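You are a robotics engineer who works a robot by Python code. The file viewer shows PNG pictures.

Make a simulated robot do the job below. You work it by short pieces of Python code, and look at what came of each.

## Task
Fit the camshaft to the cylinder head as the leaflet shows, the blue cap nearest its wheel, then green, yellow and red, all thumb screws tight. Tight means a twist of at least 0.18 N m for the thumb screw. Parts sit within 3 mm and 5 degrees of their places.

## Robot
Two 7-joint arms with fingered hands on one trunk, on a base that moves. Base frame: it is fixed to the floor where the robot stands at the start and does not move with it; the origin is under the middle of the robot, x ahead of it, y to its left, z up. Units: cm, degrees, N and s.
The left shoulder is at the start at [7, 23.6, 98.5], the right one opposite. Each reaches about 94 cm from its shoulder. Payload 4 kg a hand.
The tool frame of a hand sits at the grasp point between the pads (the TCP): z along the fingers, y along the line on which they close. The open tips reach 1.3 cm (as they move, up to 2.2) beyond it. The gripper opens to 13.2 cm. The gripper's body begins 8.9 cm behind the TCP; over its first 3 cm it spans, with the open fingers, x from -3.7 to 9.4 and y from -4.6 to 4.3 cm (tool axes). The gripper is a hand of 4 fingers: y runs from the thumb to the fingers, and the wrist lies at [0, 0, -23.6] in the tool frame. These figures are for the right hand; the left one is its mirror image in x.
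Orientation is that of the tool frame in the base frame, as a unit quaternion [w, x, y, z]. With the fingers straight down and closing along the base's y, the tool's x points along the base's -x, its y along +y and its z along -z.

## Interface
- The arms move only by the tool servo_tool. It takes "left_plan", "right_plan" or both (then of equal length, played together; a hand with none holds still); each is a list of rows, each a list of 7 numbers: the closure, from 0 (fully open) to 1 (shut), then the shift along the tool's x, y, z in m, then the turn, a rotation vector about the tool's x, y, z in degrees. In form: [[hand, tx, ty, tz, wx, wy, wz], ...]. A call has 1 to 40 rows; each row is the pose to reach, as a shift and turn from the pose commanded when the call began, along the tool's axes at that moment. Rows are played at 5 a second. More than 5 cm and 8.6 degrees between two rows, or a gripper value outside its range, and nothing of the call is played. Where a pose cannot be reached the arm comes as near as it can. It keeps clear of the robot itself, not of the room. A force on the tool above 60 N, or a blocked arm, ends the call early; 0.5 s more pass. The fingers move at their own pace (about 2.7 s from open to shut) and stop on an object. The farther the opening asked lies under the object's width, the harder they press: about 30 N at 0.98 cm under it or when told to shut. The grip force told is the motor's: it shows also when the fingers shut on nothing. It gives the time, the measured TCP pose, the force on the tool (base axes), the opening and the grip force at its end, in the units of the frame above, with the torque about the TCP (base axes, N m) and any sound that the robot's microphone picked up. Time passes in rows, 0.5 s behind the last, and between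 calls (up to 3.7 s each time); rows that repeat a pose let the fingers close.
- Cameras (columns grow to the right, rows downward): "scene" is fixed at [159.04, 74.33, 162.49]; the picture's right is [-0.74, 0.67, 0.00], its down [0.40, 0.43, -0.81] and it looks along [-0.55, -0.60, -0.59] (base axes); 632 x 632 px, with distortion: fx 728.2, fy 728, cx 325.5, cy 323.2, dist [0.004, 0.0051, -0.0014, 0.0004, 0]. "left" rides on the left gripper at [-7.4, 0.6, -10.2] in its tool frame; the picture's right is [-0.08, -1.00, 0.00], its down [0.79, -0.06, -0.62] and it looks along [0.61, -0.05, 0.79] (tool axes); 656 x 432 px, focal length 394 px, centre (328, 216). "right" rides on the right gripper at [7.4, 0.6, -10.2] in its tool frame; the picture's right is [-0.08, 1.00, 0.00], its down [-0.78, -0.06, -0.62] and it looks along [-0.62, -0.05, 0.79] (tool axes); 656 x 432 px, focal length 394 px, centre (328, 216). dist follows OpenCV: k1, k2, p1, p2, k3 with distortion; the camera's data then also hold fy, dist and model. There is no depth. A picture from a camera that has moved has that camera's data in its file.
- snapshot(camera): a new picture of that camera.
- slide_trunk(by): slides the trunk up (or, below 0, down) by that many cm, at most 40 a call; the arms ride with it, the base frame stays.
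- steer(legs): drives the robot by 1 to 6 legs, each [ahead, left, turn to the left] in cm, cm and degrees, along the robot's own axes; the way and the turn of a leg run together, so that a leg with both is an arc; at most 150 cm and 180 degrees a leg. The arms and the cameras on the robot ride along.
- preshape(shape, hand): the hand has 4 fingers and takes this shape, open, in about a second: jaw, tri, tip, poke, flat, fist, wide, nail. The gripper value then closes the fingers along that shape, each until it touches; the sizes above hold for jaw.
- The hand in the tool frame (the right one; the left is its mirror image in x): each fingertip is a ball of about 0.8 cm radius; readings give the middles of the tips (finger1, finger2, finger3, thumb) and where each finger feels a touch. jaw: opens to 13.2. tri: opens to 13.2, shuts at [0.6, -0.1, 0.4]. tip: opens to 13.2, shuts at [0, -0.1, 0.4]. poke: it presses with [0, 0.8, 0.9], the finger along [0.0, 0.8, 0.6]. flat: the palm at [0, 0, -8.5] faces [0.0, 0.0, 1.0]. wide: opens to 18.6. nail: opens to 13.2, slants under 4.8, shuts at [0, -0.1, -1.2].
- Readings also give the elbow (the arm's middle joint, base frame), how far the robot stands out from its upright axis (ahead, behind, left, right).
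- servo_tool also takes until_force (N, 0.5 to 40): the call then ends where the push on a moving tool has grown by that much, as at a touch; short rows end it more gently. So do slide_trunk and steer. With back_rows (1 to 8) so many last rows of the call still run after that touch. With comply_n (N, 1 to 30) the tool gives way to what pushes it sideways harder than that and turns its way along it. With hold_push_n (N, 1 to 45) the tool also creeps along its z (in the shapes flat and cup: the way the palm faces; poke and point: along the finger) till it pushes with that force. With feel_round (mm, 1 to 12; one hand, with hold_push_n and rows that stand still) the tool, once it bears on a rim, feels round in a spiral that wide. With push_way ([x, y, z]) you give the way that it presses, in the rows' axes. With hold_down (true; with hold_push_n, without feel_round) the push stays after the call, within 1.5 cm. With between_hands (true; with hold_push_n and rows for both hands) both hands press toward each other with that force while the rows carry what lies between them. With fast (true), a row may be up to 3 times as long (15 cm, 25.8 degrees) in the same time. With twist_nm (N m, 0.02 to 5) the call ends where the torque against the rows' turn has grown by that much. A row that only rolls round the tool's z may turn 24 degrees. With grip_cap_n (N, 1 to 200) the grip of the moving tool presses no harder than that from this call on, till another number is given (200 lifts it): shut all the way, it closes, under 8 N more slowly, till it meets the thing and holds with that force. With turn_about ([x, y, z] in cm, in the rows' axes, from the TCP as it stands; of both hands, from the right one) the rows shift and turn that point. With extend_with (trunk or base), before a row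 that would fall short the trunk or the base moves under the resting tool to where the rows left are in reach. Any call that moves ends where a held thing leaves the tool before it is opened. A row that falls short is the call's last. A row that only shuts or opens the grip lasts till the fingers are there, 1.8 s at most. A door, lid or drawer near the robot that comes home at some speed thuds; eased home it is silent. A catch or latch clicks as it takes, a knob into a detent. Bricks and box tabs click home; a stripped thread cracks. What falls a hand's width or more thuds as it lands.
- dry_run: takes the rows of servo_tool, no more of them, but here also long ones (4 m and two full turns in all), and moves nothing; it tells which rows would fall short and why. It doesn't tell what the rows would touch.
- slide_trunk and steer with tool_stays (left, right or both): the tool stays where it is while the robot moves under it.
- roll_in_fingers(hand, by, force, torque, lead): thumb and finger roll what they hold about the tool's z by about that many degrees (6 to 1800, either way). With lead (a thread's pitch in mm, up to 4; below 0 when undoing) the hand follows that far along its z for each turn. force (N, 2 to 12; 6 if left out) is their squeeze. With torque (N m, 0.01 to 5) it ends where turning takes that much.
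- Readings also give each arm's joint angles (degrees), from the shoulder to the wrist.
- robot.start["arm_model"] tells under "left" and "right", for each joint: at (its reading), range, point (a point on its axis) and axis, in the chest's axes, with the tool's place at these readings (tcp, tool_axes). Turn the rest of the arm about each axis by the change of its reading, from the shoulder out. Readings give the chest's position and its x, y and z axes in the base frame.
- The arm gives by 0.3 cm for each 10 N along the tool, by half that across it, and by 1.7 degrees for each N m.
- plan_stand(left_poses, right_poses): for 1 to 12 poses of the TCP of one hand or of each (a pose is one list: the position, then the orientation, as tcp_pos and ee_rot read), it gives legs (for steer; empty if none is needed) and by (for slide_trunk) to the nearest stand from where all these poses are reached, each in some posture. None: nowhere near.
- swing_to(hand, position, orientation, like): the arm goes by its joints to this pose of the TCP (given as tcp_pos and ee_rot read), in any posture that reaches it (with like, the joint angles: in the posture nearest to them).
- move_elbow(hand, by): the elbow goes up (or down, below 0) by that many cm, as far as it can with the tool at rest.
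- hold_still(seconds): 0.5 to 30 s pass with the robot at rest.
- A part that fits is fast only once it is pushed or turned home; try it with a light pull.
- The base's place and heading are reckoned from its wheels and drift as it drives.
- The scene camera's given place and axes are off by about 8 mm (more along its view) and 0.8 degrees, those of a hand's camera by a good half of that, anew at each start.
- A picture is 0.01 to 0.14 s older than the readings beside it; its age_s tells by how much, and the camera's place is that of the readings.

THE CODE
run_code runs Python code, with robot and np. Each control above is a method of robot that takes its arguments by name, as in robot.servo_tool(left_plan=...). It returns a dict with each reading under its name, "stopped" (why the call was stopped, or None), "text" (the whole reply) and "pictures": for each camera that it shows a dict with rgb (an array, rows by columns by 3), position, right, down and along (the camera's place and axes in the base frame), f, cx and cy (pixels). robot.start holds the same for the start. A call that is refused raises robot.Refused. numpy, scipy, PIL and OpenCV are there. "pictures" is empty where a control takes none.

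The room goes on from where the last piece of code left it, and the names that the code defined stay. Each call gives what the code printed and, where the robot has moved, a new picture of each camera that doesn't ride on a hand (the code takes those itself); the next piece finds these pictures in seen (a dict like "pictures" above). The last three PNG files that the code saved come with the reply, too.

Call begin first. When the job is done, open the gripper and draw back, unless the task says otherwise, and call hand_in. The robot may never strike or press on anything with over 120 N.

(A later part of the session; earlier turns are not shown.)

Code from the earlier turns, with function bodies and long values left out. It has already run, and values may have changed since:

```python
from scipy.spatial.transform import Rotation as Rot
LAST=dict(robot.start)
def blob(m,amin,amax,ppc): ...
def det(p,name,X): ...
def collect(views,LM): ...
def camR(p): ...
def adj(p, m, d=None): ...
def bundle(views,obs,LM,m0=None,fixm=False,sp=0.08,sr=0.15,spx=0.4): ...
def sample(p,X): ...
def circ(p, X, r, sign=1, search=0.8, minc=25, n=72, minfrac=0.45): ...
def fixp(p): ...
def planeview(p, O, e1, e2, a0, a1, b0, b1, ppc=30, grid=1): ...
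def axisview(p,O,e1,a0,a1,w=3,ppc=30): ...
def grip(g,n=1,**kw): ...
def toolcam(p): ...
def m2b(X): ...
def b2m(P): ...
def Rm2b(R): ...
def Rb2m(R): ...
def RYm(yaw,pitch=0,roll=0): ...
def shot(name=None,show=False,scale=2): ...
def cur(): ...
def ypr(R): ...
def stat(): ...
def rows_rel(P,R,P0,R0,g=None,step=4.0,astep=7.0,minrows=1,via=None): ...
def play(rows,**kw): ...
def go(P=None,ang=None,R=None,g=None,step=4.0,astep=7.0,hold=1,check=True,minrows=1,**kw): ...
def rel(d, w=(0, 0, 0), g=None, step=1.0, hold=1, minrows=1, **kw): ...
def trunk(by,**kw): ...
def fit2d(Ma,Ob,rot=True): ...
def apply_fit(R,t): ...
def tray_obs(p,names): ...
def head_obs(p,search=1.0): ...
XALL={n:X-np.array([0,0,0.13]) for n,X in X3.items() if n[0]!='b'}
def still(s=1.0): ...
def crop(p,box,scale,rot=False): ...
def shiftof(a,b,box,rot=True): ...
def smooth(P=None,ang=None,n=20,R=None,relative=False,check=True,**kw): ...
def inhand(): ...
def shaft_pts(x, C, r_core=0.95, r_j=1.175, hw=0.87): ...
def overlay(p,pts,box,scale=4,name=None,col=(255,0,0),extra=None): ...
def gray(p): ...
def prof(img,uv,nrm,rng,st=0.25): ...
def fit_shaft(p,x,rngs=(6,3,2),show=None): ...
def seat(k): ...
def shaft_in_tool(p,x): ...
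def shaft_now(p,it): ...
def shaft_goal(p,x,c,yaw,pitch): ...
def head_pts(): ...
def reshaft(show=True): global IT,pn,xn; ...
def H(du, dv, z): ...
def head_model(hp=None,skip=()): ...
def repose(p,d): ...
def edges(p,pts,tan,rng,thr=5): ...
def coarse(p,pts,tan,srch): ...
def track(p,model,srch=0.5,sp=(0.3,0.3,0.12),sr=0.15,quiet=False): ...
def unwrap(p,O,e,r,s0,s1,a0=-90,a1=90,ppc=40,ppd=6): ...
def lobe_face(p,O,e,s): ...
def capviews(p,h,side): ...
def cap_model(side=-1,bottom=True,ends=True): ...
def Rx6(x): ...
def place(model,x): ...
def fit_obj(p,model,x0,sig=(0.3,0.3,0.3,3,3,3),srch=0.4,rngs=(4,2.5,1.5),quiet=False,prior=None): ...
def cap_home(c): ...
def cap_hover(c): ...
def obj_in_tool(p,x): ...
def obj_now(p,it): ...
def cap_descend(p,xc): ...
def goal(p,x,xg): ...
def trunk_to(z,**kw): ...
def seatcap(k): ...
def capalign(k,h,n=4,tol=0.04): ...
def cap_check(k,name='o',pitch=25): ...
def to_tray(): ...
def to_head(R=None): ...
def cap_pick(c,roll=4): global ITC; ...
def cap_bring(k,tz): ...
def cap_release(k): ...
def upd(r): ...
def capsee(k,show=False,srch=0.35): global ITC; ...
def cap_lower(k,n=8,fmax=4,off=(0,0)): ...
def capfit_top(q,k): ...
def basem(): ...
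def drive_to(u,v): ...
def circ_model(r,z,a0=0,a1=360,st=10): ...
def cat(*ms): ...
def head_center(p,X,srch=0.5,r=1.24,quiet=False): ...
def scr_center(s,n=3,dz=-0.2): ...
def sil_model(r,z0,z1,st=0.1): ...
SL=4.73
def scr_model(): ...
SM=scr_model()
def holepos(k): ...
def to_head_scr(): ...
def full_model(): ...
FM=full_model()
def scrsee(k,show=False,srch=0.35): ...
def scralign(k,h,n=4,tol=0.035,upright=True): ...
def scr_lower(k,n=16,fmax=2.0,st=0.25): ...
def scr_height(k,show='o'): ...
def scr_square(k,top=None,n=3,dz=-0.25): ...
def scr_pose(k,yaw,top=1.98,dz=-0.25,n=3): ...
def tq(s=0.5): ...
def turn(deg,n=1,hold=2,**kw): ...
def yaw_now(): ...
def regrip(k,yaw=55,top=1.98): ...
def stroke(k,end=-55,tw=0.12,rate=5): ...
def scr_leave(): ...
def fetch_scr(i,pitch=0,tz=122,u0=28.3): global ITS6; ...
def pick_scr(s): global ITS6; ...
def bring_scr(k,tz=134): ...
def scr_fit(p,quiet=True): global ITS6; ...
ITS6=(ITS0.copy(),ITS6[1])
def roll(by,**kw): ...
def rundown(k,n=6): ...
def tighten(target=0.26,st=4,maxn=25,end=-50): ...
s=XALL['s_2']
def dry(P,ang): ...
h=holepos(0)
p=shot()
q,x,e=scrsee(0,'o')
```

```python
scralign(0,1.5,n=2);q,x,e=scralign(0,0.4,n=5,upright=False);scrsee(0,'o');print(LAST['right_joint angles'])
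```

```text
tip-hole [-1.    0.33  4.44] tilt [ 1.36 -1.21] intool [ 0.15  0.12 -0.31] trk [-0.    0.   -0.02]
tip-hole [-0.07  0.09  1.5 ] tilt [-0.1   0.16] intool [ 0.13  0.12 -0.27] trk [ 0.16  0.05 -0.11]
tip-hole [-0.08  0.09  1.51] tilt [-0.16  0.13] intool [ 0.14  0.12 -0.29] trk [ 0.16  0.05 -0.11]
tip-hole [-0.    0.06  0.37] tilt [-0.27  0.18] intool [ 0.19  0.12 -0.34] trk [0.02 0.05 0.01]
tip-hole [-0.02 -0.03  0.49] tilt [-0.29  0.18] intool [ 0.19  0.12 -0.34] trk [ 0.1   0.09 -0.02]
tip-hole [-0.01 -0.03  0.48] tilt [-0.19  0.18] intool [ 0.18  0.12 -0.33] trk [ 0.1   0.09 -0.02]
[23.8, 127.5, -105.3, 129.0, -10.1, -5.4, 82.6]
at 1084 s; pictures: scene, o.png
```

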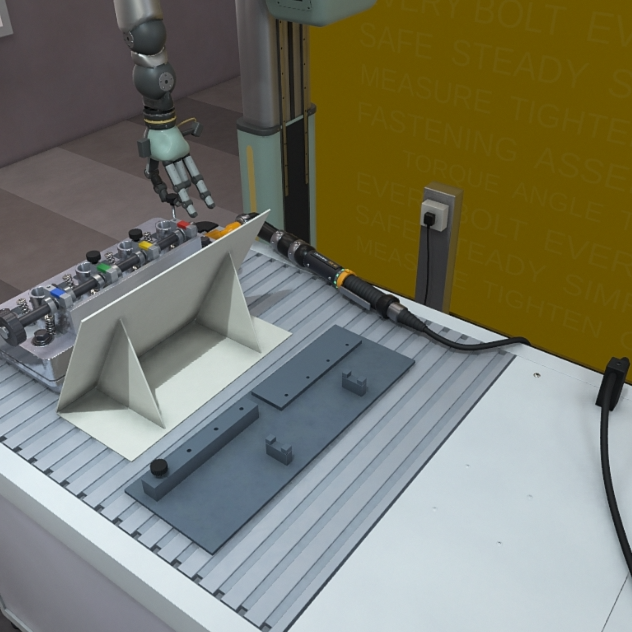

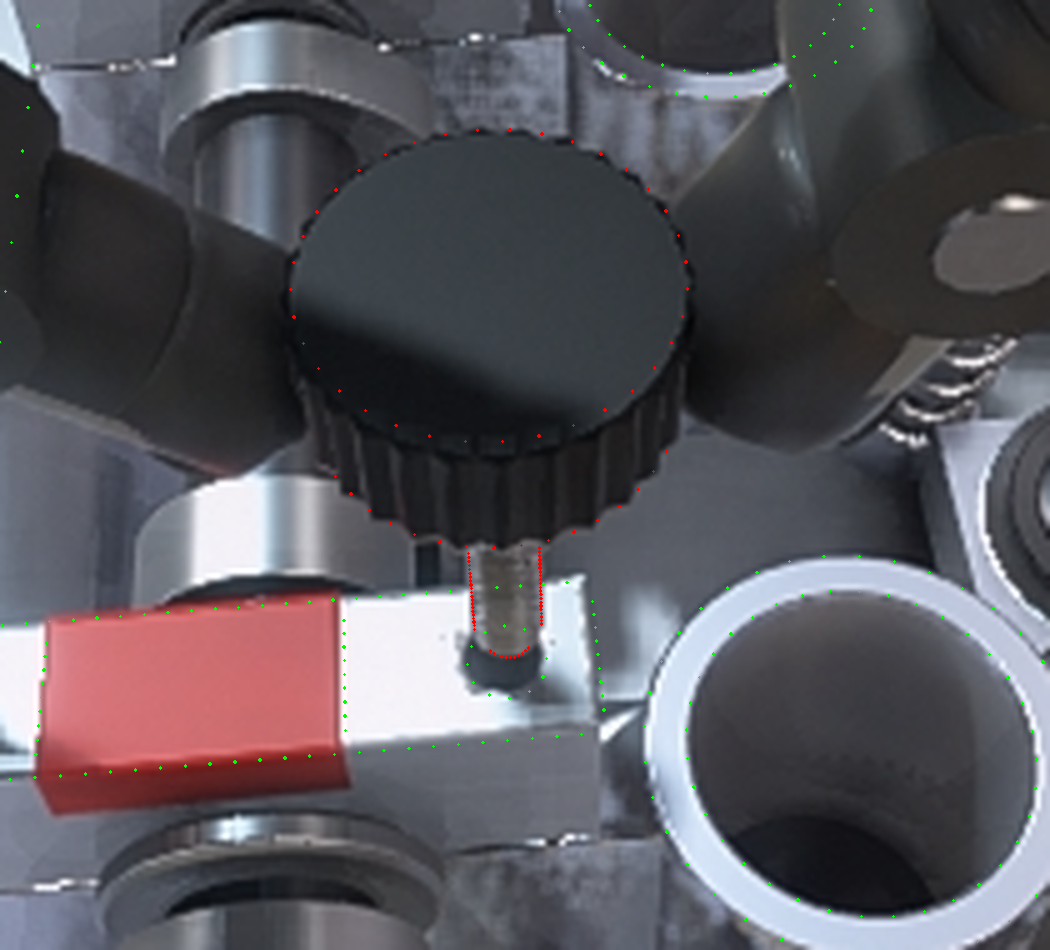

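```python
rel([0,0.06,0],hold=2);q=scr_lower(0)
```

```text
0 tip [-0.05  0.03  0.22] F [-0.24  0.21 -0.16]
1 tip [-0.06 -0.02  0.03] F [-0.03  0.04 -0.11]
2 tip [-0.01  0.04 -0.2 ] F [ 0.17 -0.34 -0.27]
3 tip [-0.08  0.03 -0.5 ] F [-0.14 -0.13 -0.54]
4 tip [-0.03  0.04 -0.77] F [-0.23  0.2  -0.29]
5 tip [ 0.06  0.05 -1.06] F [ 0.14 -0.57 -0.15]
6 tip [ 0.06  0.07 -1.24] F [ 0.42 -0.23 -0.28]
7 tip [-0.01  0.07 -1.49] F [ 0.01 -0.14 -0.46]
8 tip [ 0.01  0.07 -1.74] F [ 0.28 -0.64 -0.25]
9 tip [-0.05  0.08 -1.99] F [ 0.12 -0.27 -0.07]
10 tip [-0.02  0.1  -2.21] F [ 0.06 -1.03 -0.01]
11 tip [ 0.01  0.03 -2.53] F [ 2.45 -2.   -1.33]
12 tip [ 0.03  0.04 -2.57] F [ 1.25 -2.21  1.3 ]
13 tip [ 0.03  0.05 -2.66] F [ 1.44 -1.46  8.93]
at 1095 s; pictures: scene, o.png
```

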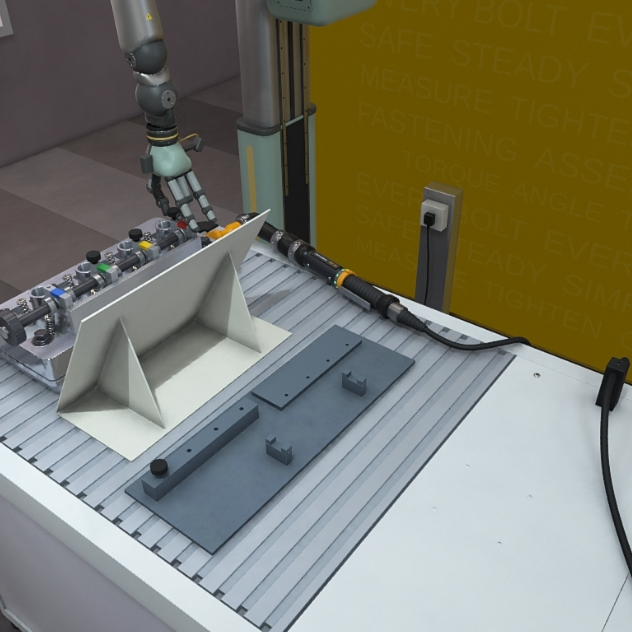

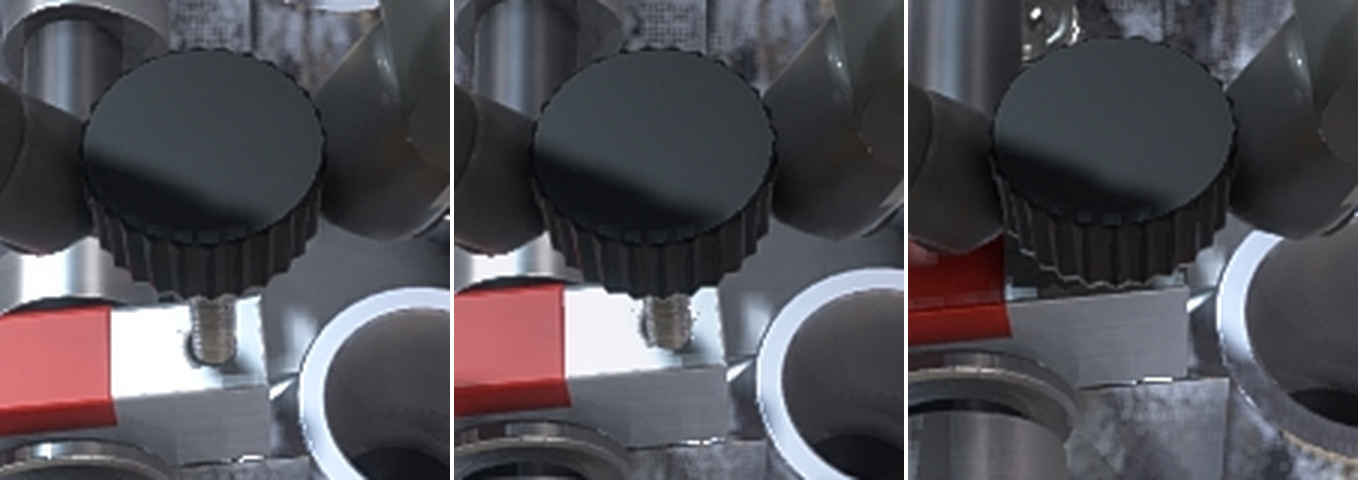

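```python
rel([0,0,0.1],hold=2);print(still(0.5));scr_height(0,show=None)
roll(360,lead=0.8);grip(0.72,2);scr_square(0);roll(720,lead=0.8);scr_height(0);stat()
```

```text
(array([ 2.72, -2.37,  6.09]), array([-0.04, -0.02,  0.01]))
head top over cap [ 0.   -0.    2.29] TCP-hole [ 0.19 -0.07  1.77] ypr [ 0.13 -1.35  1.  ]
None ['time: 1134.1', 'fingers rolled: 360.0', 'strokes: 5'] yaw -42.5
head top over cap [ 0.   -0.05  2.18] TCP-hole [-0.06 -0.16  1.67] ypr [-42.38   1.46   1.48]
head top over cap [ 0.   -0.01  2.18] TCP-hole [0.13 0.08 1.89] ypr [ 0.11 -0.04  0.08]
head top over cap [ 0.   -0.01  2.16] TCP-hole [0.03 0.02 1.93] ypr [ 0.07 -0.06  0.04]
None ['time: 1200.6', 'fingers rolled: 720.0', 'strokes: 7'] yaw -47.7
head top over cap [ 0.   -0.    1.97] TCP-hole [-0.04 -0.08  1.62] ypr [-47.51   1.26  -0.23]
P [ 82.79 -64.25  93.16] ypr [-47.74   1.47  -0.16] F [ 0.18 -1.16  0.3 ] M [-0.03  0.01  0.  ] w 2.92 gf 0.0 q [  13  120 -102  124   -1   -4  133] None
at 1201 s; pictures: scene, o.png
```

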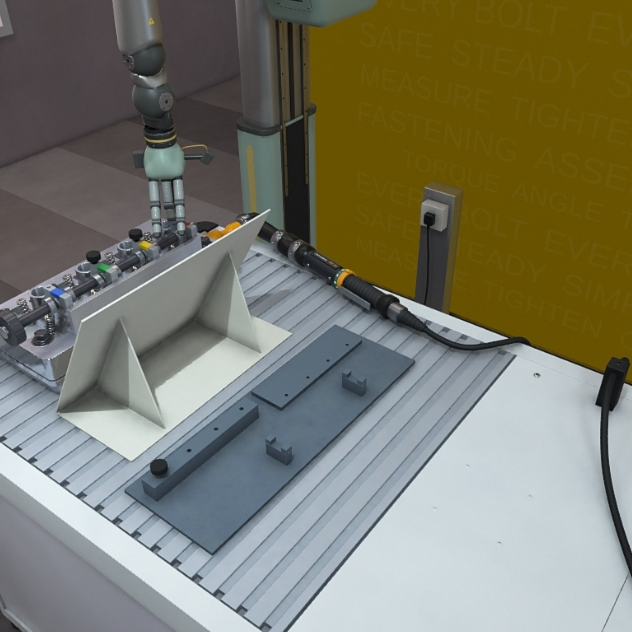

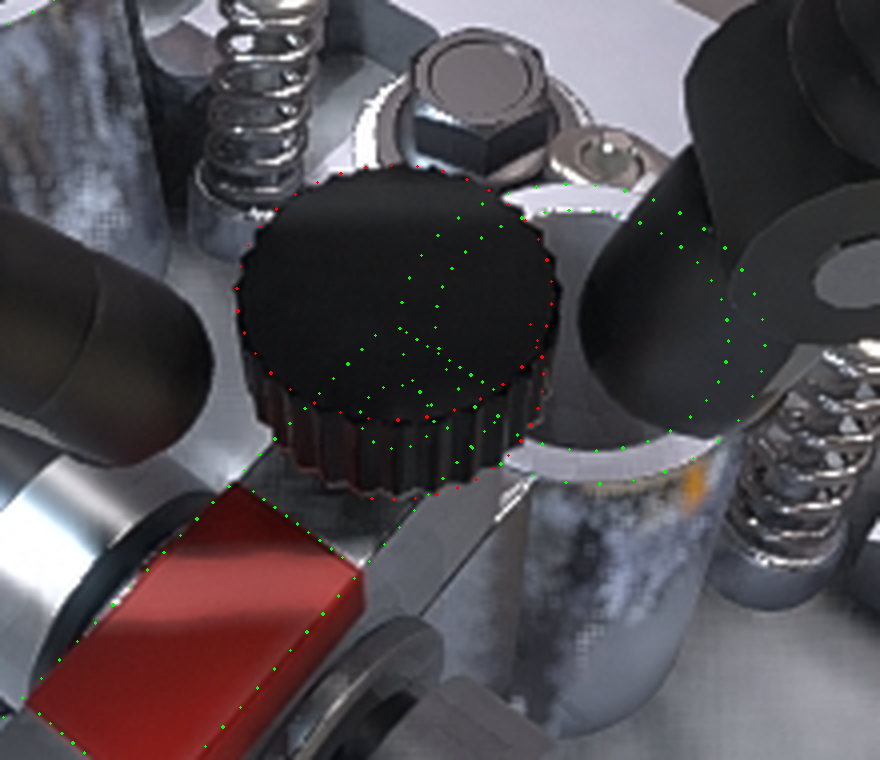

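```python
print(rundown(0));stat()
```

```text
pose err [ 0.06 -0.01  0.06] [ 0.15 -0.22  0.17]
head top 1.979
yaw -49.9 F [ 4.51 -0.92 -0.01] M [ 0.04 -0.04  0.02]
pose err [-0.04  0.    0.08] [-0.    0.31  0.42]
head top 1.954
yaw -49.7 F [1.69 1.11 0.17] M [ 0.03 -0.04  0.02]
pose err [-0.04 -0.03 -0.03] [-0.2   0.   -0.13]
head top 1.923
yaw -50.0 F [3.71 0.99 0.19] M [ 0.04 -0.06  0.11]
True
P [ 82.77 -64.22  93.15] ypr [-50.     0.03   0.8 ] F [ 3.74  1.91 -0.1 ] M [ 0.05 -0.06  0.13] w 2.07 gf 29.7 q [  12  120 -101  126   -1   -7  136] None
at 1239 s; pictures: scene
```

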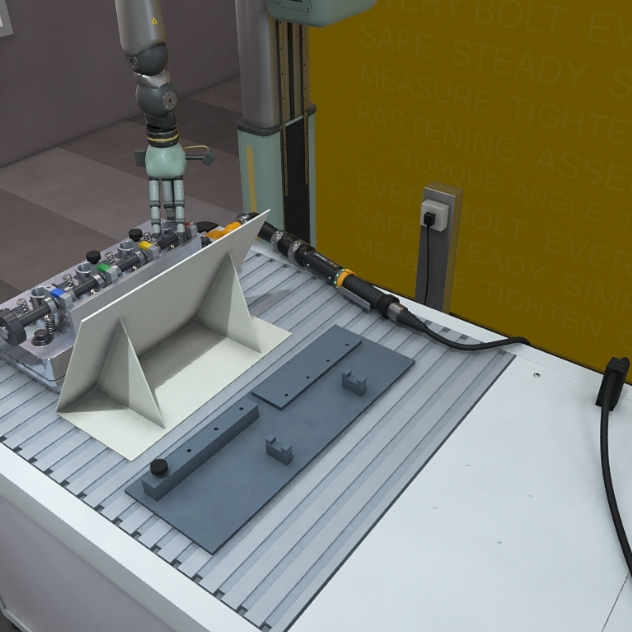

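```python
regrip(0,50,top=1.95);print(tq());tighten();print(tq());stat()
```

```text
pose err [ 0.04 -0.06  0.02] [-0.19 -0.03 -0.12]
head top 1.914
(array([ 2.  , -0.26, -0.25]), array([ 0.02,  0.04, -0.07]))
turned 68 [0.095, 0.15, 0.12, 0.135, 0.13, 0.175, 0.17, 0.195, 0.205, 0.19, 0.2, 0.23, 0.235, 0.225, 0.255, 0.255, 0.275] F [ 3.3  -1.39 -0.34] yaw -17.3
(array([ 3.58, -1.45, -0.43]), array([ 0.02, -0.02,  0.27]))
P [ 82.76 -64.14  93.09] ypr [-17.24   0.09   0.59] F [ 3.73 -1.25 -0.4 ] M [ 0.02 -0.02  0.25] w 2.14 gf 29.7 q [  7 120 -99 125   1  -6 104] None
at 1282 s; pictures: scene
```

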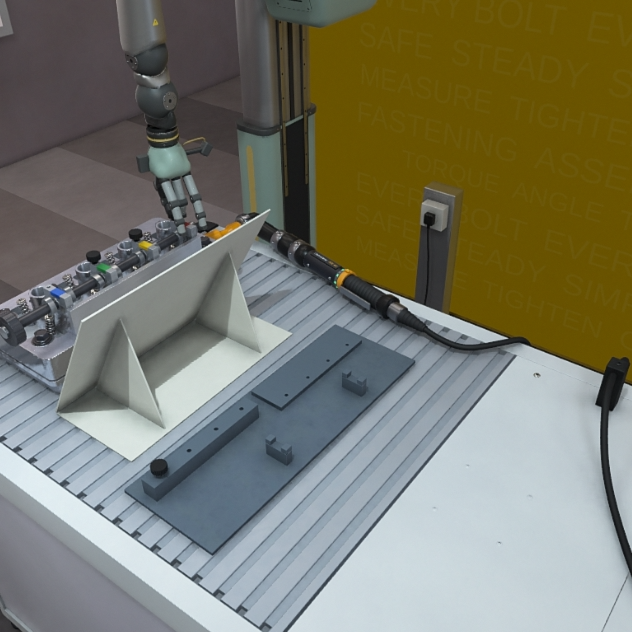

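```python
scr_leave();print(tq())
P,_=cur();go([P[0],-63,99],0,step=3);go([103,-63,103],0,step=3);trunk_to(136);go([103,-61,110],0,step=3)
drive_to(28.5,-32.5)
go([104,-24,100],0,step=3);trunk_to(122)
go([113,-25,89],(0,0));trunk_to(108,tool_stays='right')
p=shot();Ma,Ob=tray_obs(p,['s_3']);print(Ma,Ob);apply_fit(*fit2d(Ma,Ob,rot=False))
s=XALL['s_3'];stat();print(basem())
for pt in (-6,-7,-8,-10):
    print(pt,dry([s[0],s[1],80.3],(0,pt,0))[:140],'|',dry([s[0],s[1],85],(0,pt,0))[:140])
```

```text
(array([-0.05,  0.04,  0.11]), array([-0.01, -0.02, -0.01]))
base [ 29.08 -31.32  91.06] None
[array([125.36, -25.74,  80.75])] [array([125.26, -25.83,  80.75])]
fit: rot 0.00 shift at centre [-0.11 -0.08  0.  ] res [0.]
P [113.28 -24.83  88.81] ypr [ 0.18 -0.02 -0.11] F [ 0.43  0.12 -0.2 ] M [ 0.01 -0.02 -0.01] w 4.33 gf 0.0 q [  4 131 -92  72  -4  59  86] None
[ 29.19 -31.23  91.06]
-6 every row is in reach
right fingertips at the last pose, as now bent (base frame): [[123.7, 9.2, 81.2], [127.5, 2.6, 79.8], [128.2, 10.0, 81 | every row is in reach
right fingertips at the last pose, as now bent (base frame): [[123.7, 9.1, 85.9], [127.5, 2.6, 84.5], [128.2, 9.9, 86.
-7 every row is in reach
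right fingertips at the last pose, as now bent (base frame): [[123.7, 9.2, 81.2], [127.5, 2.6, 79.8], [128.2, 9.9, 81. | every row is in reach
right fingertips at the last pose, as now bent (base frame): [[123.7, 9.1, 85.9], [127.5, 2.6, 84.5], [128.2, 9.9, 86.
-8 every row is in reach
right fingertips at the last pose, as now bent (base frame): [[123.7, 9.2, 81.1], [127.5, 2.6, 79.8], [128.2, 9.9, 81. | every row is in reach
right fingertips at the last pose, as now bent (base frame): [[123.7, 9.1, 85.8], [127.5, 2.6, 84.5], [128.2, 9.9, 86.
-10 every row is in reach
right fingertips at the last pose, as now bent (base frame): [[123.6, 9.2, 81.0], [127.5, 2.6, 79.8], [128.1, 9.9, 81. | every row is in reach
right fingertips at the last pose, as now bent (base frame): [[123.6, 9.1, 85.7], [127.5, 2.6, 84.5], [128.1, 9.9, 86.
at 1304 s; pictures: scene
```

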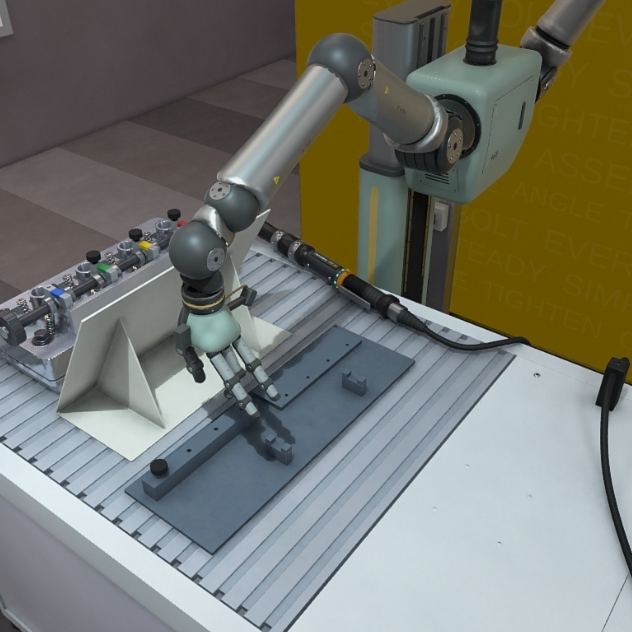

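```python
go([s[0],s[1],84.5],(0,-9,0),g=0.68,step=2);stat();print(LAST['right_elbow'])
p,c=scr_center(s,4);ITS=p['R'].T@(c-p['P']);print(ITS);stat()
overlay(p,place(circ_model(1.24,0),np.r_[c,0,0,0])[0],(160,100,500,360),3,'o')
```

```text
P [125.21 -25.75  84.64] ypr [-0.32 -8.83  0.39] F [-0.51 -0.    0.8 ] M [-0.04  0.01  0.03] w 4.33 gf 0.2 q [ 10 109 -97  37  -5  63  84] None
[89.67, -7.4, 116.16]
head [125.36 -25.63  80.75] z by size 80.98
to go [ 0.09  0.21 -4.09]
head [125.2  -25.61  80.75] z by size 80.77
to go [-0.11  0.01  0.24]
head [125.25 -25.63  80.75] z by size 80.85
to go [ 0.08 -0.02 -0.15]
head [125.31 -25.57  80.75] z by size 80.85
to go [-0.03  0.02  0.15]
[-0.08 -0.07 -0.35]
P [125.28 -25.49  80.39] ypr [-0.29 -8.74  0.29] F [ 0.47  0.31 -0.1 ] M [-0.02 -0.01  0.  ] w 4.33 gf 0.0 q [ 12 105 -99  36  -6  60  84] None
at 1310 s; pictures: scene, o.png
```

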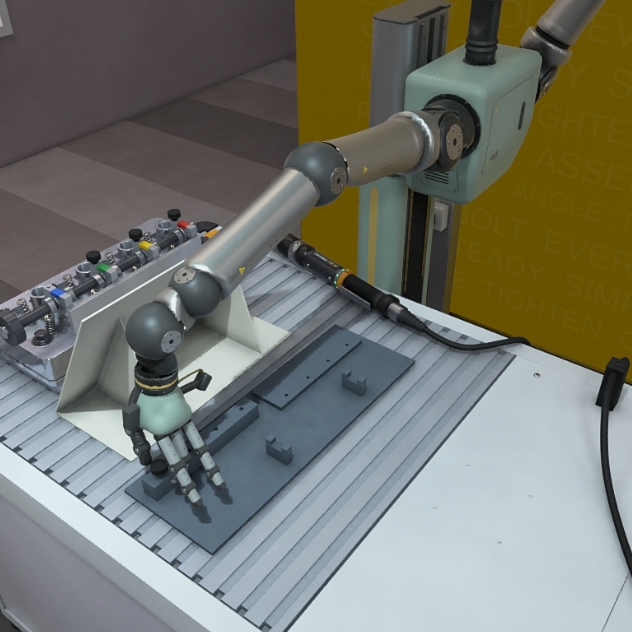

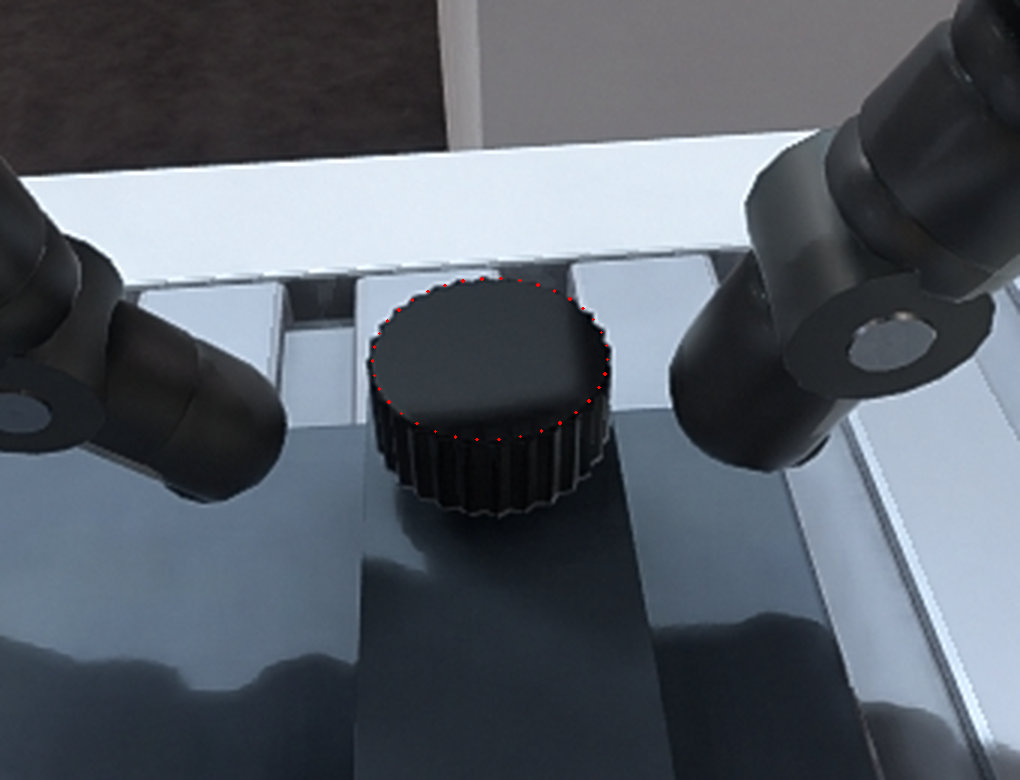

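```python
grip(0.76,1,grip_cap_n=15);grip(1.0,3);print(LAST['right_gripper_width'],LAST.get('right_touch'),still(0.5))
for k in range(3):
    rel([0,0,1.2],step=0.3);print(still(0.5))
rel([0,0,2])
p=shot('scup');ITS0=np.array([-0.06,0.03,-0.37]);ITS6=(ITS0.copy(),RYm(*ypr(p['R'])).T@np.eye(3));x,tip=scr_fit(p,False);print(ITS6)
overlay(p,place(SM,x)[0],(200,130,460,360),4,'o');stat()
```

```text
2.16 [None, [0.12, 1.2, 0.28], None, [0.09, -1.38, 0.33]] (array([ 0.16, -0.11,  0.37]), array([0.04, 0.02, 0.01]))
(array([-0.34, -0.62,  0.18]), array([ 0.02, -0.02,  0.  ]))
(array([0.11, 0.07, 0.05]), array([-0.02,  0.01,  0.  ]))
(array([ 0.48, -0.13, -0.23]), array([0.  , 0.  , 0.01]))
obj [125.29 -25.28  86.5   -0.     1.17  -1.77] inl 73 / 106
(array([-0.06,  0.09, -0.35]), array([[-0.98,  0.01, -0.17],
       [ 0.  ,  1.  ,  0.04],
       [ 0.17,  0.04, -0.98]]))
P [125.29 -25.36  86.15] ypr [-0.18 -8.91  0.4 ] F [-0.21 -1.08 -0.5 ] M [-0.    0.03  0.01] w 2.15 gf 6.5 q [  8 110 -96  37  -6  64  83] None
at 1320 s; pictures: scene, o.png
```

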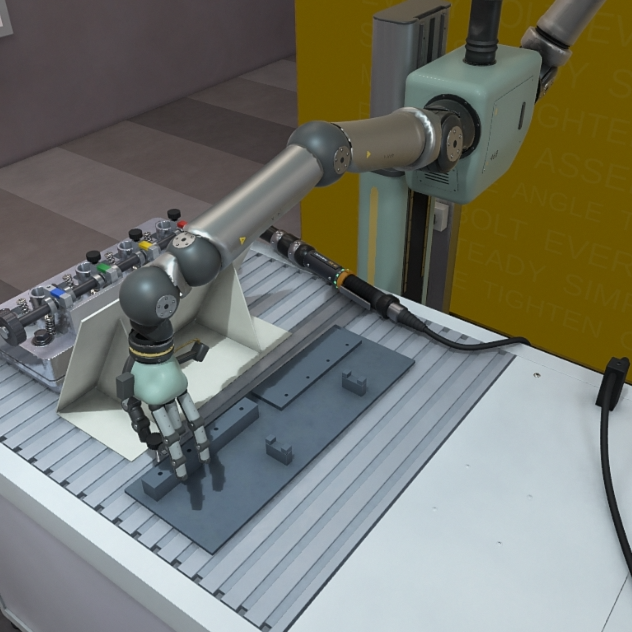

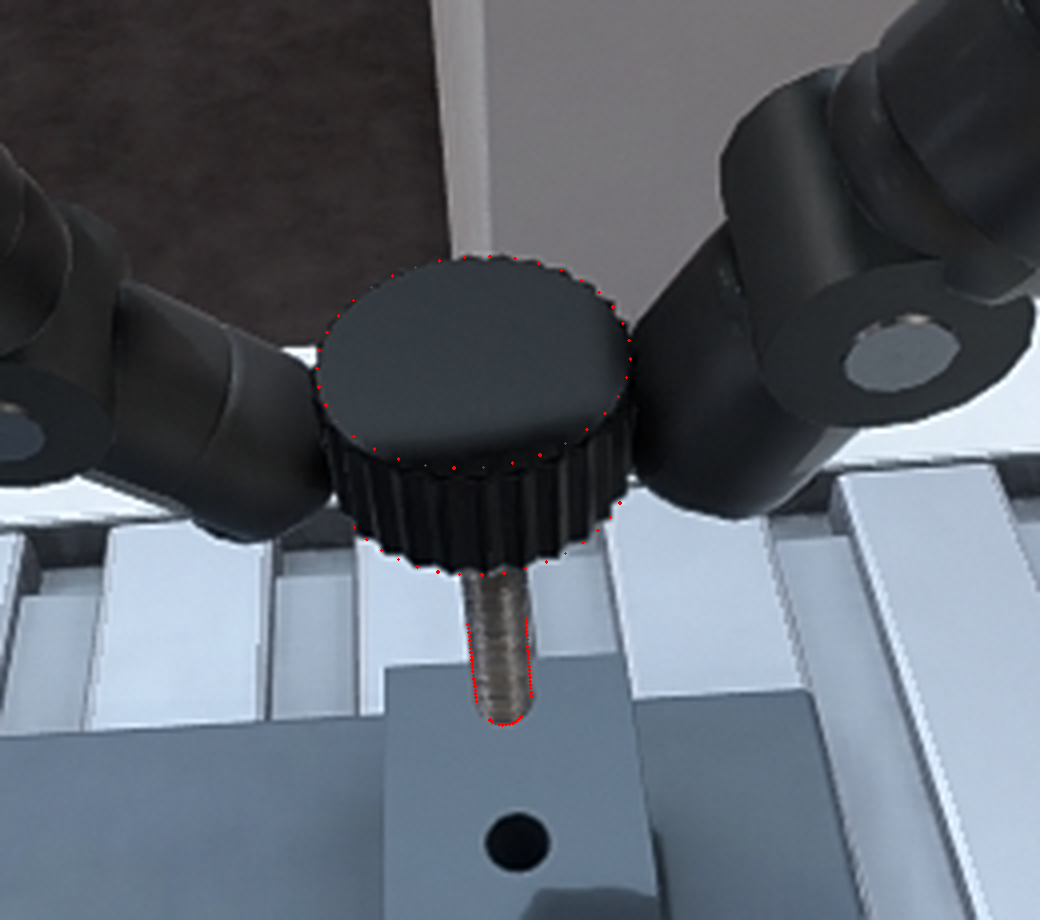

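```python
go([118,-25,88],step=1.5);stat();p=shot();scr_fit(p);print(ITS6[0])
to_head_scr();h=holepos(3);stat()
go([106,-63.5,104],step=3);trunk_to(128,tool_stays='right');stat()
go([h[0]-1,-63.5,100.8],step=2);stat();print(LAST['right_elbow'])
p=shot();q=track(p,FM,srch=1.0);apply_fit(np.eye(3),-q['d'][:3]*[1,1,0])
q,x,e=scrsee(3);overlay(q,place(SM,x)[0],(60,60,600,430),2,'o',extra=FM[0])
```

```text
P [118.12 -25.02  87.98] ypr [-0.21 -8.88  0.39] F [0.98 0.82 0.1 ] M [0.01 0.01 0.03] w 2.15 gf 6.7 q [  5 128 -93  69  -3  50  87] None
[ 0.02  0.09 -0.41]
base [ 28.03 -69.86  90.76] None
P [103.06 -64.26 111.9 ] ypr [-0.46 -8.87  0.69] F [-0.33  0.37  0.2 ] M [ 0.03  0.   -0.02] w 2.15 gf 11.5 q [-15 141 -98 105  24  27 100] None
P [106.05 -63.2  103.97] ypr [-0.48 -8.79  0.43] F [-0.2   0.04 -0.3 ] M [0.02 0.01 0.02] w 2.18 gf 11.7 q [-14 138 -97  98  23  30 101] None
P [112.39 -63.5  100.77] ypr [-0.53 -8.88  0.56] F [ 0.24  0.16 -0.4 ] M [-0.03  0.01  0.  ] w 2.18 gf 12.0 q [-11 127 -97  82  21  35 102] None
[91.1, -41.73, 146.49]
track d [-0.27 -0.27  0.06 -0.06 -0.2   0.09] inl 171 / 181
tip-hole [-1.64  0.19  5.16] tilt [ 0.16 -1.31] intool [ 0.09  0.08 -0.54] trk [-0.01 -0.01  0.09]
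at 1336 s; pictures: scene, o.png
```

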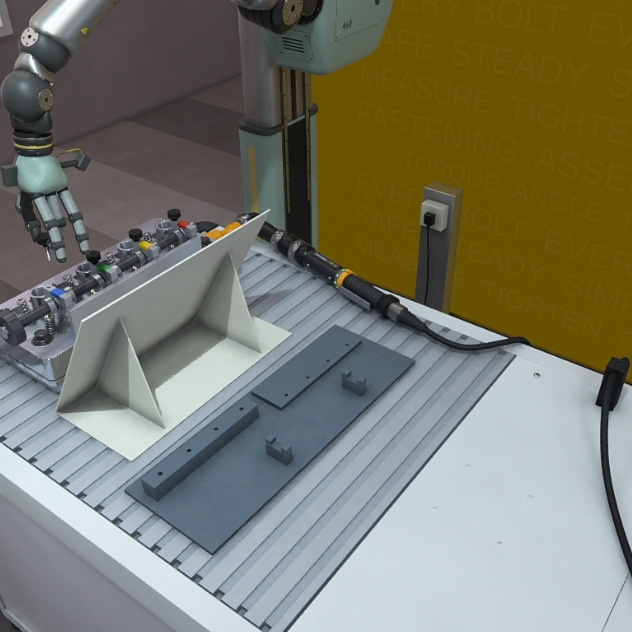

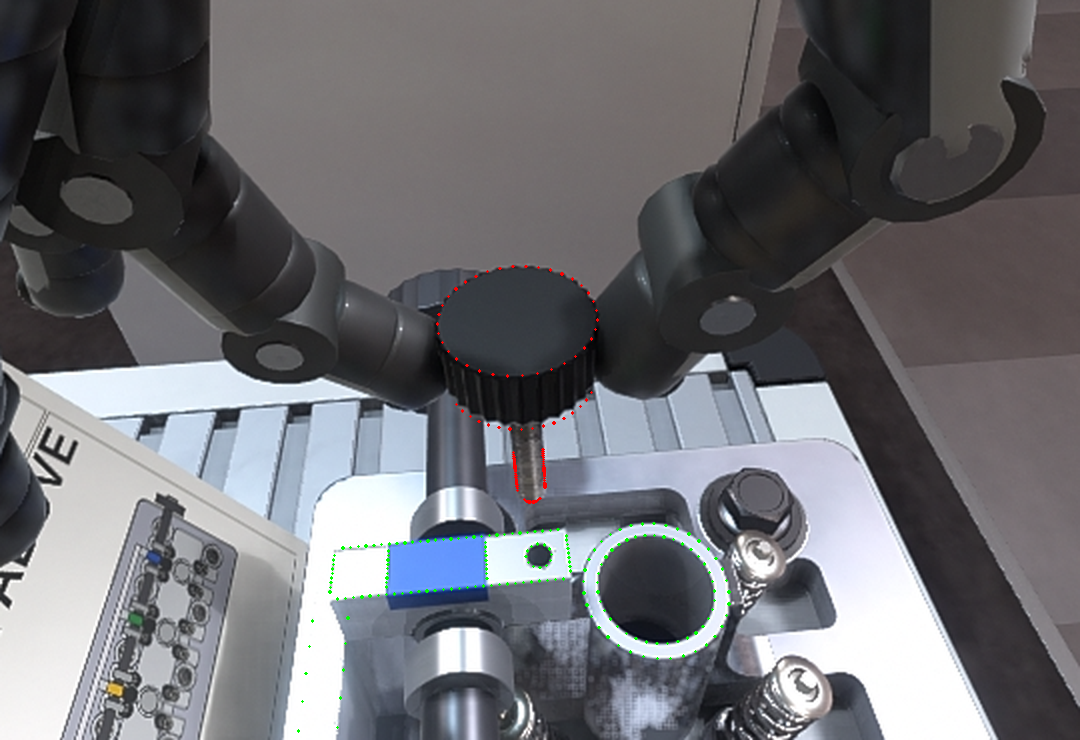

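```python
Rit=np.array([[-0.98,0.01,-0.17],[0,1,0.04],[0.17,0.04,-0.98]])
# refit with a stiff depth on the saved picture and on the present one
def fit_fixed(p,zt=-0.42):
    x0=obj_now(p,(np.array([0.0,0.09,zt]),Rot.from_matrix(Rit).as_matrix()))
    x=fit_obj(p,SM,x0,sig=(0.1,0.1,0.002,0.01,5,5),srch=0.1,rngs=(4,2.5,2),quiet=True,prior=x0.copy())
    return x,obj_in_tool(p,x)
x,it=fit_fixed(q);print(x,it)
ITS6=it
scr_fit_old=scr_fit
def scr_fit(p,quiet=True):
    x=obj_now(p,ITS6);return x,np.array(x[:3])+Rx6(x)@[0,0,-SL]
scralign(3,1.5,n=2);q,x,e=scralign(3,0.4,n=5,upright=False);scrsee(3,'o');print(LAST['right_joint angles']);stat()
```

```text
[112.11 -63.71 101.28  -0.21   1.53  -1.29] (array([-0.07,  0.08, -0.41]), array([[-0.98,  0.01, -0.18],
       [ 0.  ,  1.  ,  0.03],
       [ 0.18,  0.03, -0.98]]))
tip-hole [-1.56  0.2   5.03] tilt [ 1.53 -1.35] intool [-0.07  0.08 -0.41] trk [ 0.01 -0.    0.06]
tip-hole [0.1  0.07 1.52] tilt [-0.27 -0.15] intool [-0.07  0.08 -0.41] trk [0.01 0.18 0.03]
tip-hole [0.1  0.07 1.52] tilt [-0.3  -0.15] intool [-0.07  0.08 -0.41] trk [0.   0.18 0.03]
tip-hole [ 0.12 -0.07  0.44] tilt [-0.42 -0.17] intool [-0.07  0.08 -0.41] trk [0.03 0.3  0.04]
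tip-hole [0.   0.03 0.39] tilt [-0.37 -0.13] intool [-0.07  0.08 -0.41] trk [ 0.08  0.11 -0.1 ]
tip-hole [0.01 0.03 0.39] tilt [-0.33 -0.14] intool [-0.07  0.08 -0.41] trk [ 0.08  0.11 -0.1 ]
[-10.4, 120.9, -96.6, 78.1, 21.0, 30.9, 102.3]
P [113.47 -64.15  96.29] ypr [ -0.66 -10.44   1.76] F [ 0.22 -0.45 -0.3 ] M [0.02 0.03 0.02] w 2.18 gf 12.2 q [-10 121 -97  78  21  31 102] None
at 1340 s; pictures: scene, o.png
```

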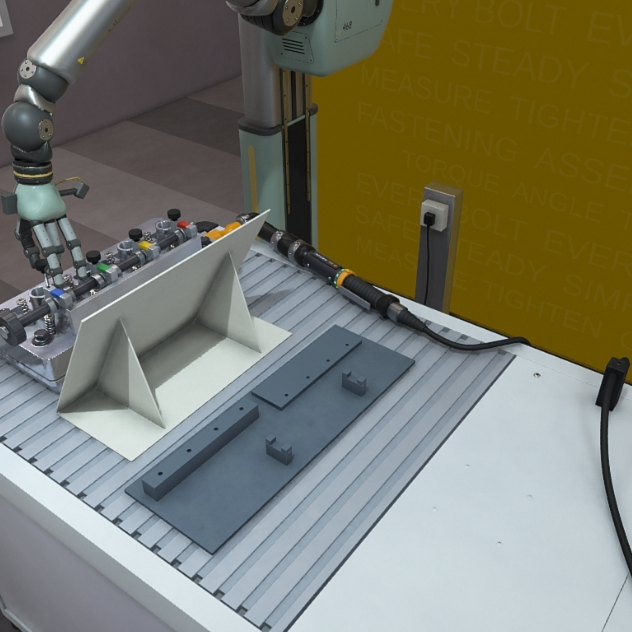

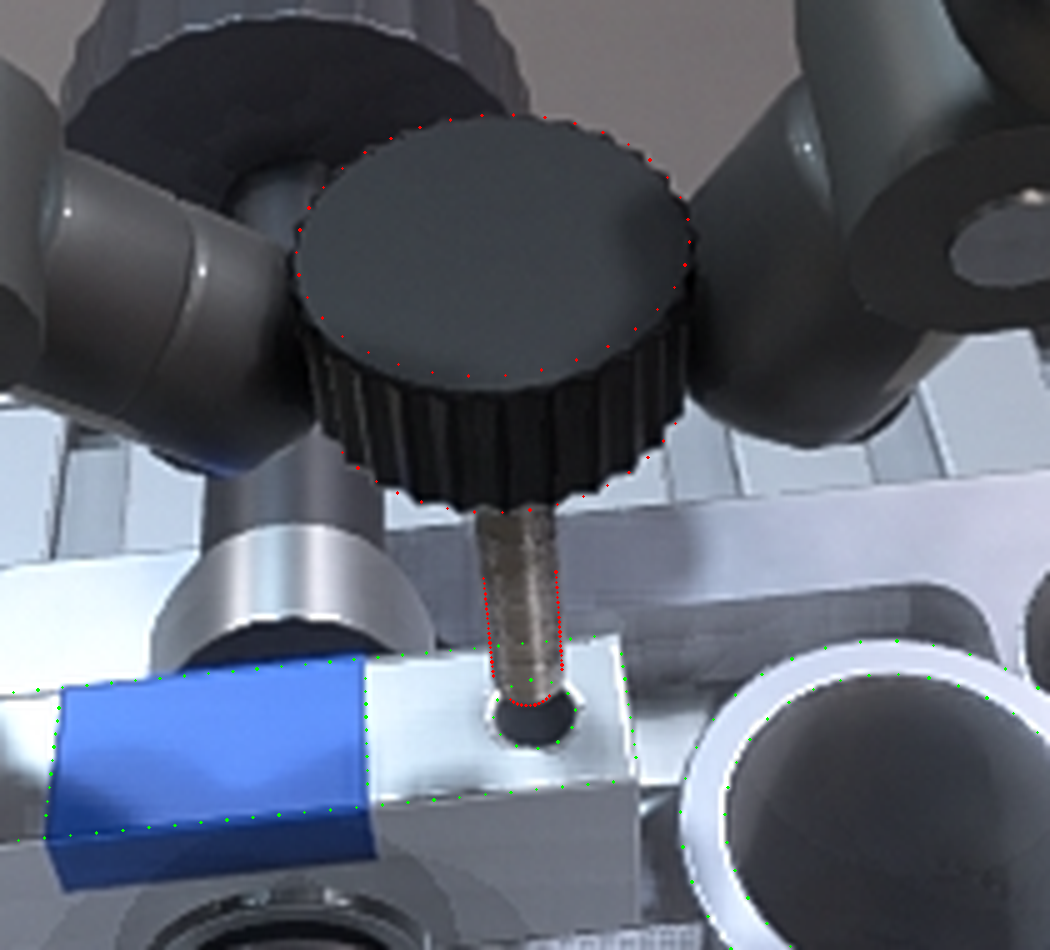

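```python
q=scr_lower(3,fmax=1.2)
```

```text
0 tip [0.08 0.08 0.16] F [ 0.29  0.37 -0.16]
1 tip [ 0.1   0.05 -0.14] F [-0.02  0.26 -0.36]
2 tip [ 0.1   0.02 -0.37] F [-0.1   0.05 -0.63]
3 tip [ 0.14  0.08 -0.62] F [-0.25 -0.06 -0.69]
4 tip [ 0.08  0.05 -0.81] F [ 0.05 -0.14  0.26]
5 tip [ 0.01  0.03 -1.11] F [ 0.38 -0.08 -0.17]
6 tip [-0.02  0.02 -1.43] F [ 0.11  0.06 -0.36]
7 tip [ 0.01  0.05 -1.66] F [-0.2   0.03 -0.39]
8 tip [ 0.09  0.   -2.04] F [-0.07 -0.5  -0.3 ]
9 tip [ 0.1   0.05 -2.25] F [ 0.15 -0.06  0.01]
10 tip [ 0.1  -0.04 -2.47] F [ 0.3   0.34 -1.06]
11 tip [ 0.1  -0.03 -2.52] F [1.95 0.43 1.49]
at 1350 s; pictures: scene, o.png
```

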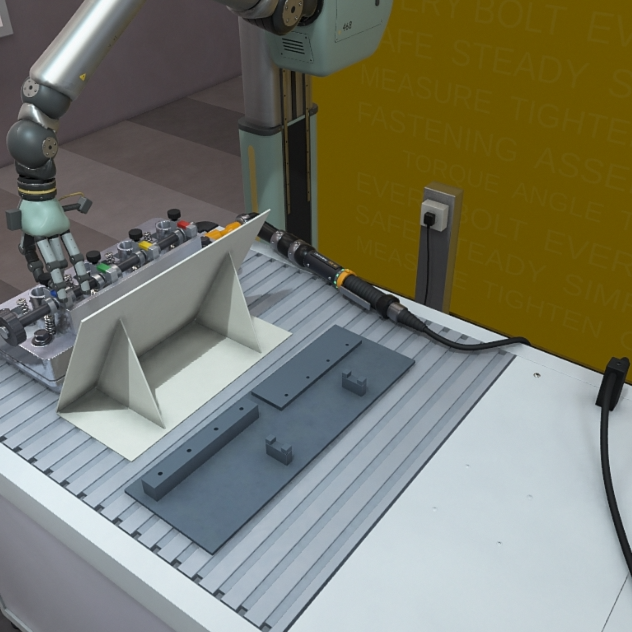

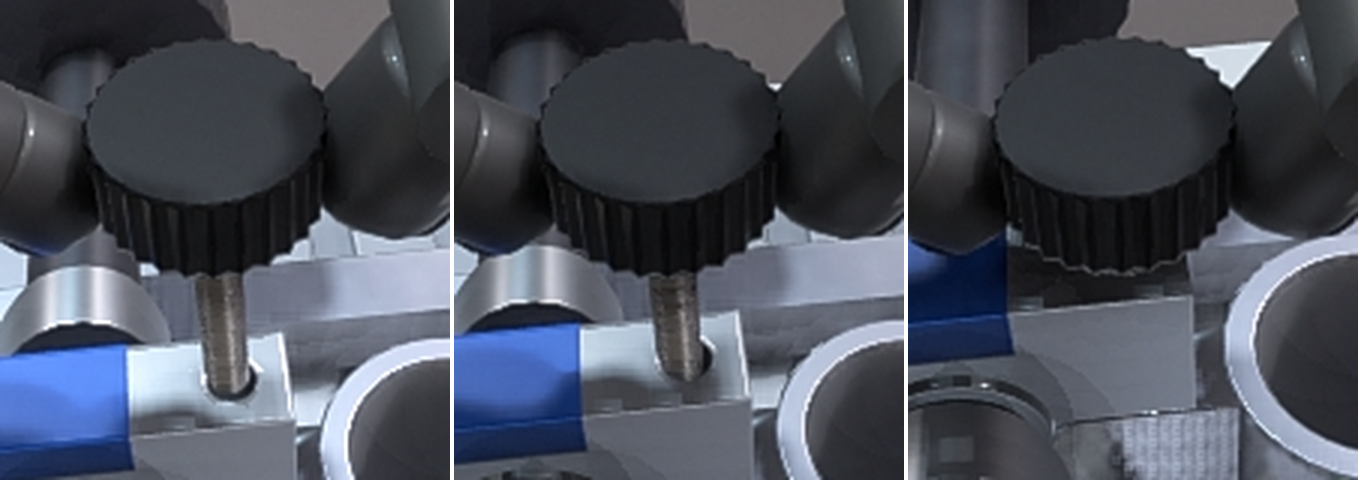

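```python
grip(0.72,2);scr_square(3,n=4);stat()
roll(360,lead=0.8);grip(0.72,2);scr_square(3);scr_height(3);stat()
```

```text
head top over cap [ 0.   -0.03  2.27] TCP-hole [-0.02 -0.09  1.66] ypr [ -0.78 -11.58   2.1 ]
head top over cap [ 0.   -0.05  2.28] TCP-hole [-0.08  0.14  2.1 ] ypr [-0.12  1.19 -0.27]
head top over cap [ 0.   -0.04  2.26] TCP-hole [ 0.09 -0.04  1.97] ypr [ 0.22 -0.97  0.31]
head top over cap [ 0.   -0.05  2.25] TCP-hole [-0.04  0.06  1.96] ypr [-0.27 -0.24  0.42]
P [113.41 -64.08  93.6 ] ypr [-0.17  0.83 -0.07] F [-0.04  0.31  0.2 ] M [ 0.02 -0.01 -0.01] w 3.83 gf 0.0 q [ -7 112 -96  62  20  49 104] None
None ['time: 1383.5', 'fingers rolled: 360.0', 'strokes: 4'] yaw -0.3
head top over cap [ 0.   -0.03  2.14] TCP-hole [ 0.01 -0.06  1.86] ypr [-0.45  0.18  0.12]
head top over cap [ 0.   -0.04  2.16] TCP-hole [-0.03  0.07  1.95] ypr [ 0.15 -0.03 -0.26]
head top over cap [ 0.   -0.04  2.16] TCP-hole [-0.03  0.07  1.96] ypr [ 0.18 -0.01 -0.23]
P [113.49 -64.02  93.49] ypr [ 0.24  1.23 -0.75] F [-0.02 -0.1  -0.8 ] M [-0.04  0.03  0.03] w 3.45 gf 0.1 q [ 21 112 -94  60 -28  49  68] None
at 1385 s; pictures: scene, o.png
```

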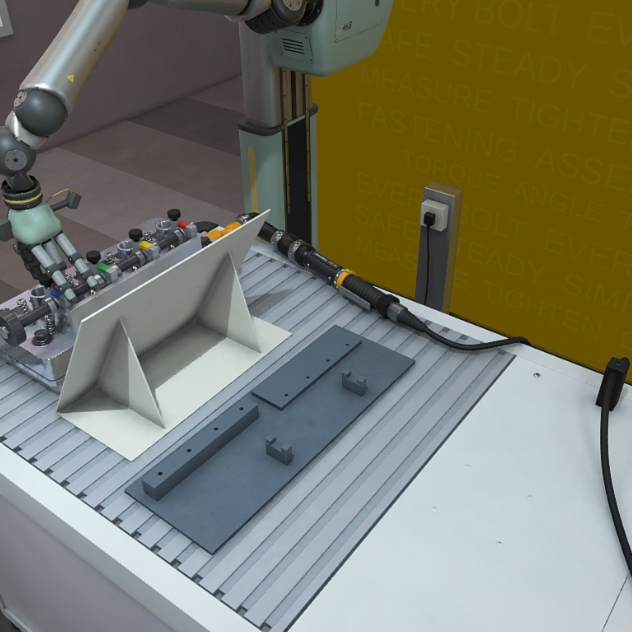

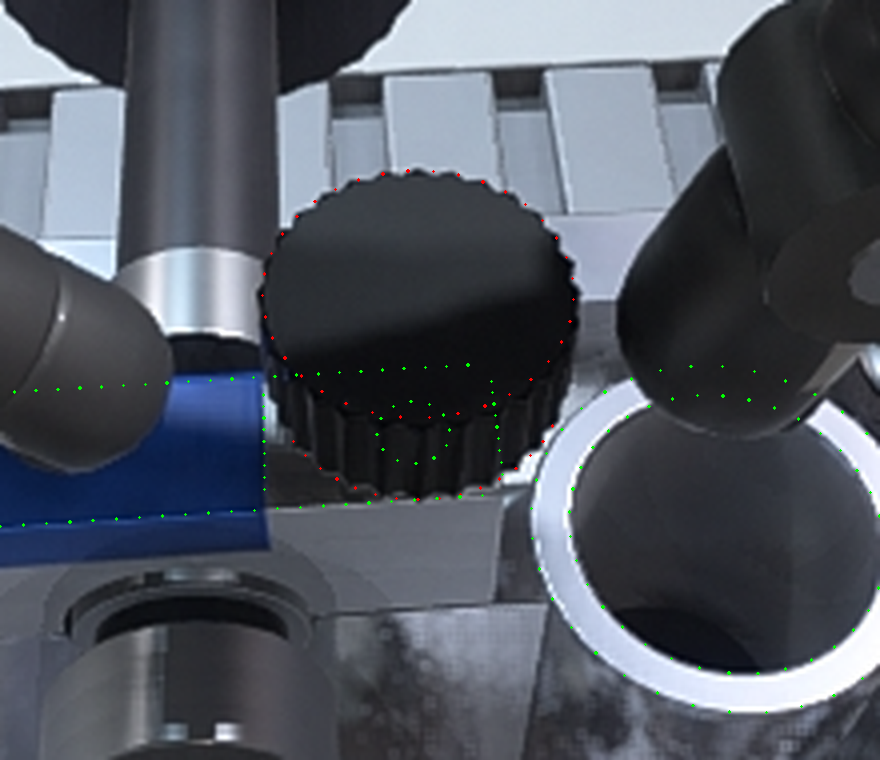

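```python
roll(720,lead=0.8);scr_height(3);stat()
print(rundown(3));stat()
```

```text
None ['time: 1435.4', 'fingers rolled: 720.0', 'strokes: 6'] yaw -0.5
head top over cap [ 0.   -0.02  1.95] TCP-hole [ 0.05 -0.17  1.63] ypr [-0.7  -0.05 -0.24]
P [113.54 -64.27  93.11] ypr [-0.35  1.53 -0.68] F [0.45 0.73 0.4 ] M [-0.01  0.01  0.01] w 2.8 gf 0.2 q [ 31 110 -95  56 -42  46  57] None
pose err [-0.    0.03  0.01] [-0.32  0.88  0.56]
head top 1.922
yaw -49.8 F [ 0.41  1.27 -0.13] M [ 0.04 -0.06  0.04]
pose err [ 0.01  0.06 -0.06] [ 0.36 -0.08 -0.6 ]
head top 1.969
yaw -49.9 F [ 0.92  2.94 -0.03] M [ 0.04 -0.06  0.01]
pose err [-0.02  0.03 -0.03] [ 0.23  0.07 -0.03]
head top 1.977
yaw -49.7 F [ 2.24  1.4  -2.48] M [ 0.07 -0.07  0.03]
pose err [ 0.03 -0.06  0.03] [-0.12 -0.61 -0.62]
head top 1.917
STOP: stopped in row 21 (right hand): the torque grew by the amount asked; the commanded pose is now the measured one
yaw -47.7 F [1.69 0.86 0.2 ] M [ 0.08 -0.07  0.01]
True
P [113.46 -64.11  93.09] ypr [-47.84   0.17  -0.34] F [2.22 0.89 1.1 ] M [ 0.06 -0.06  0.01] w 2.51 gf 30.1 q [ 48 110 -97  53 -57  38  92] None
at 1487 s; pictures: scene, o.png
```

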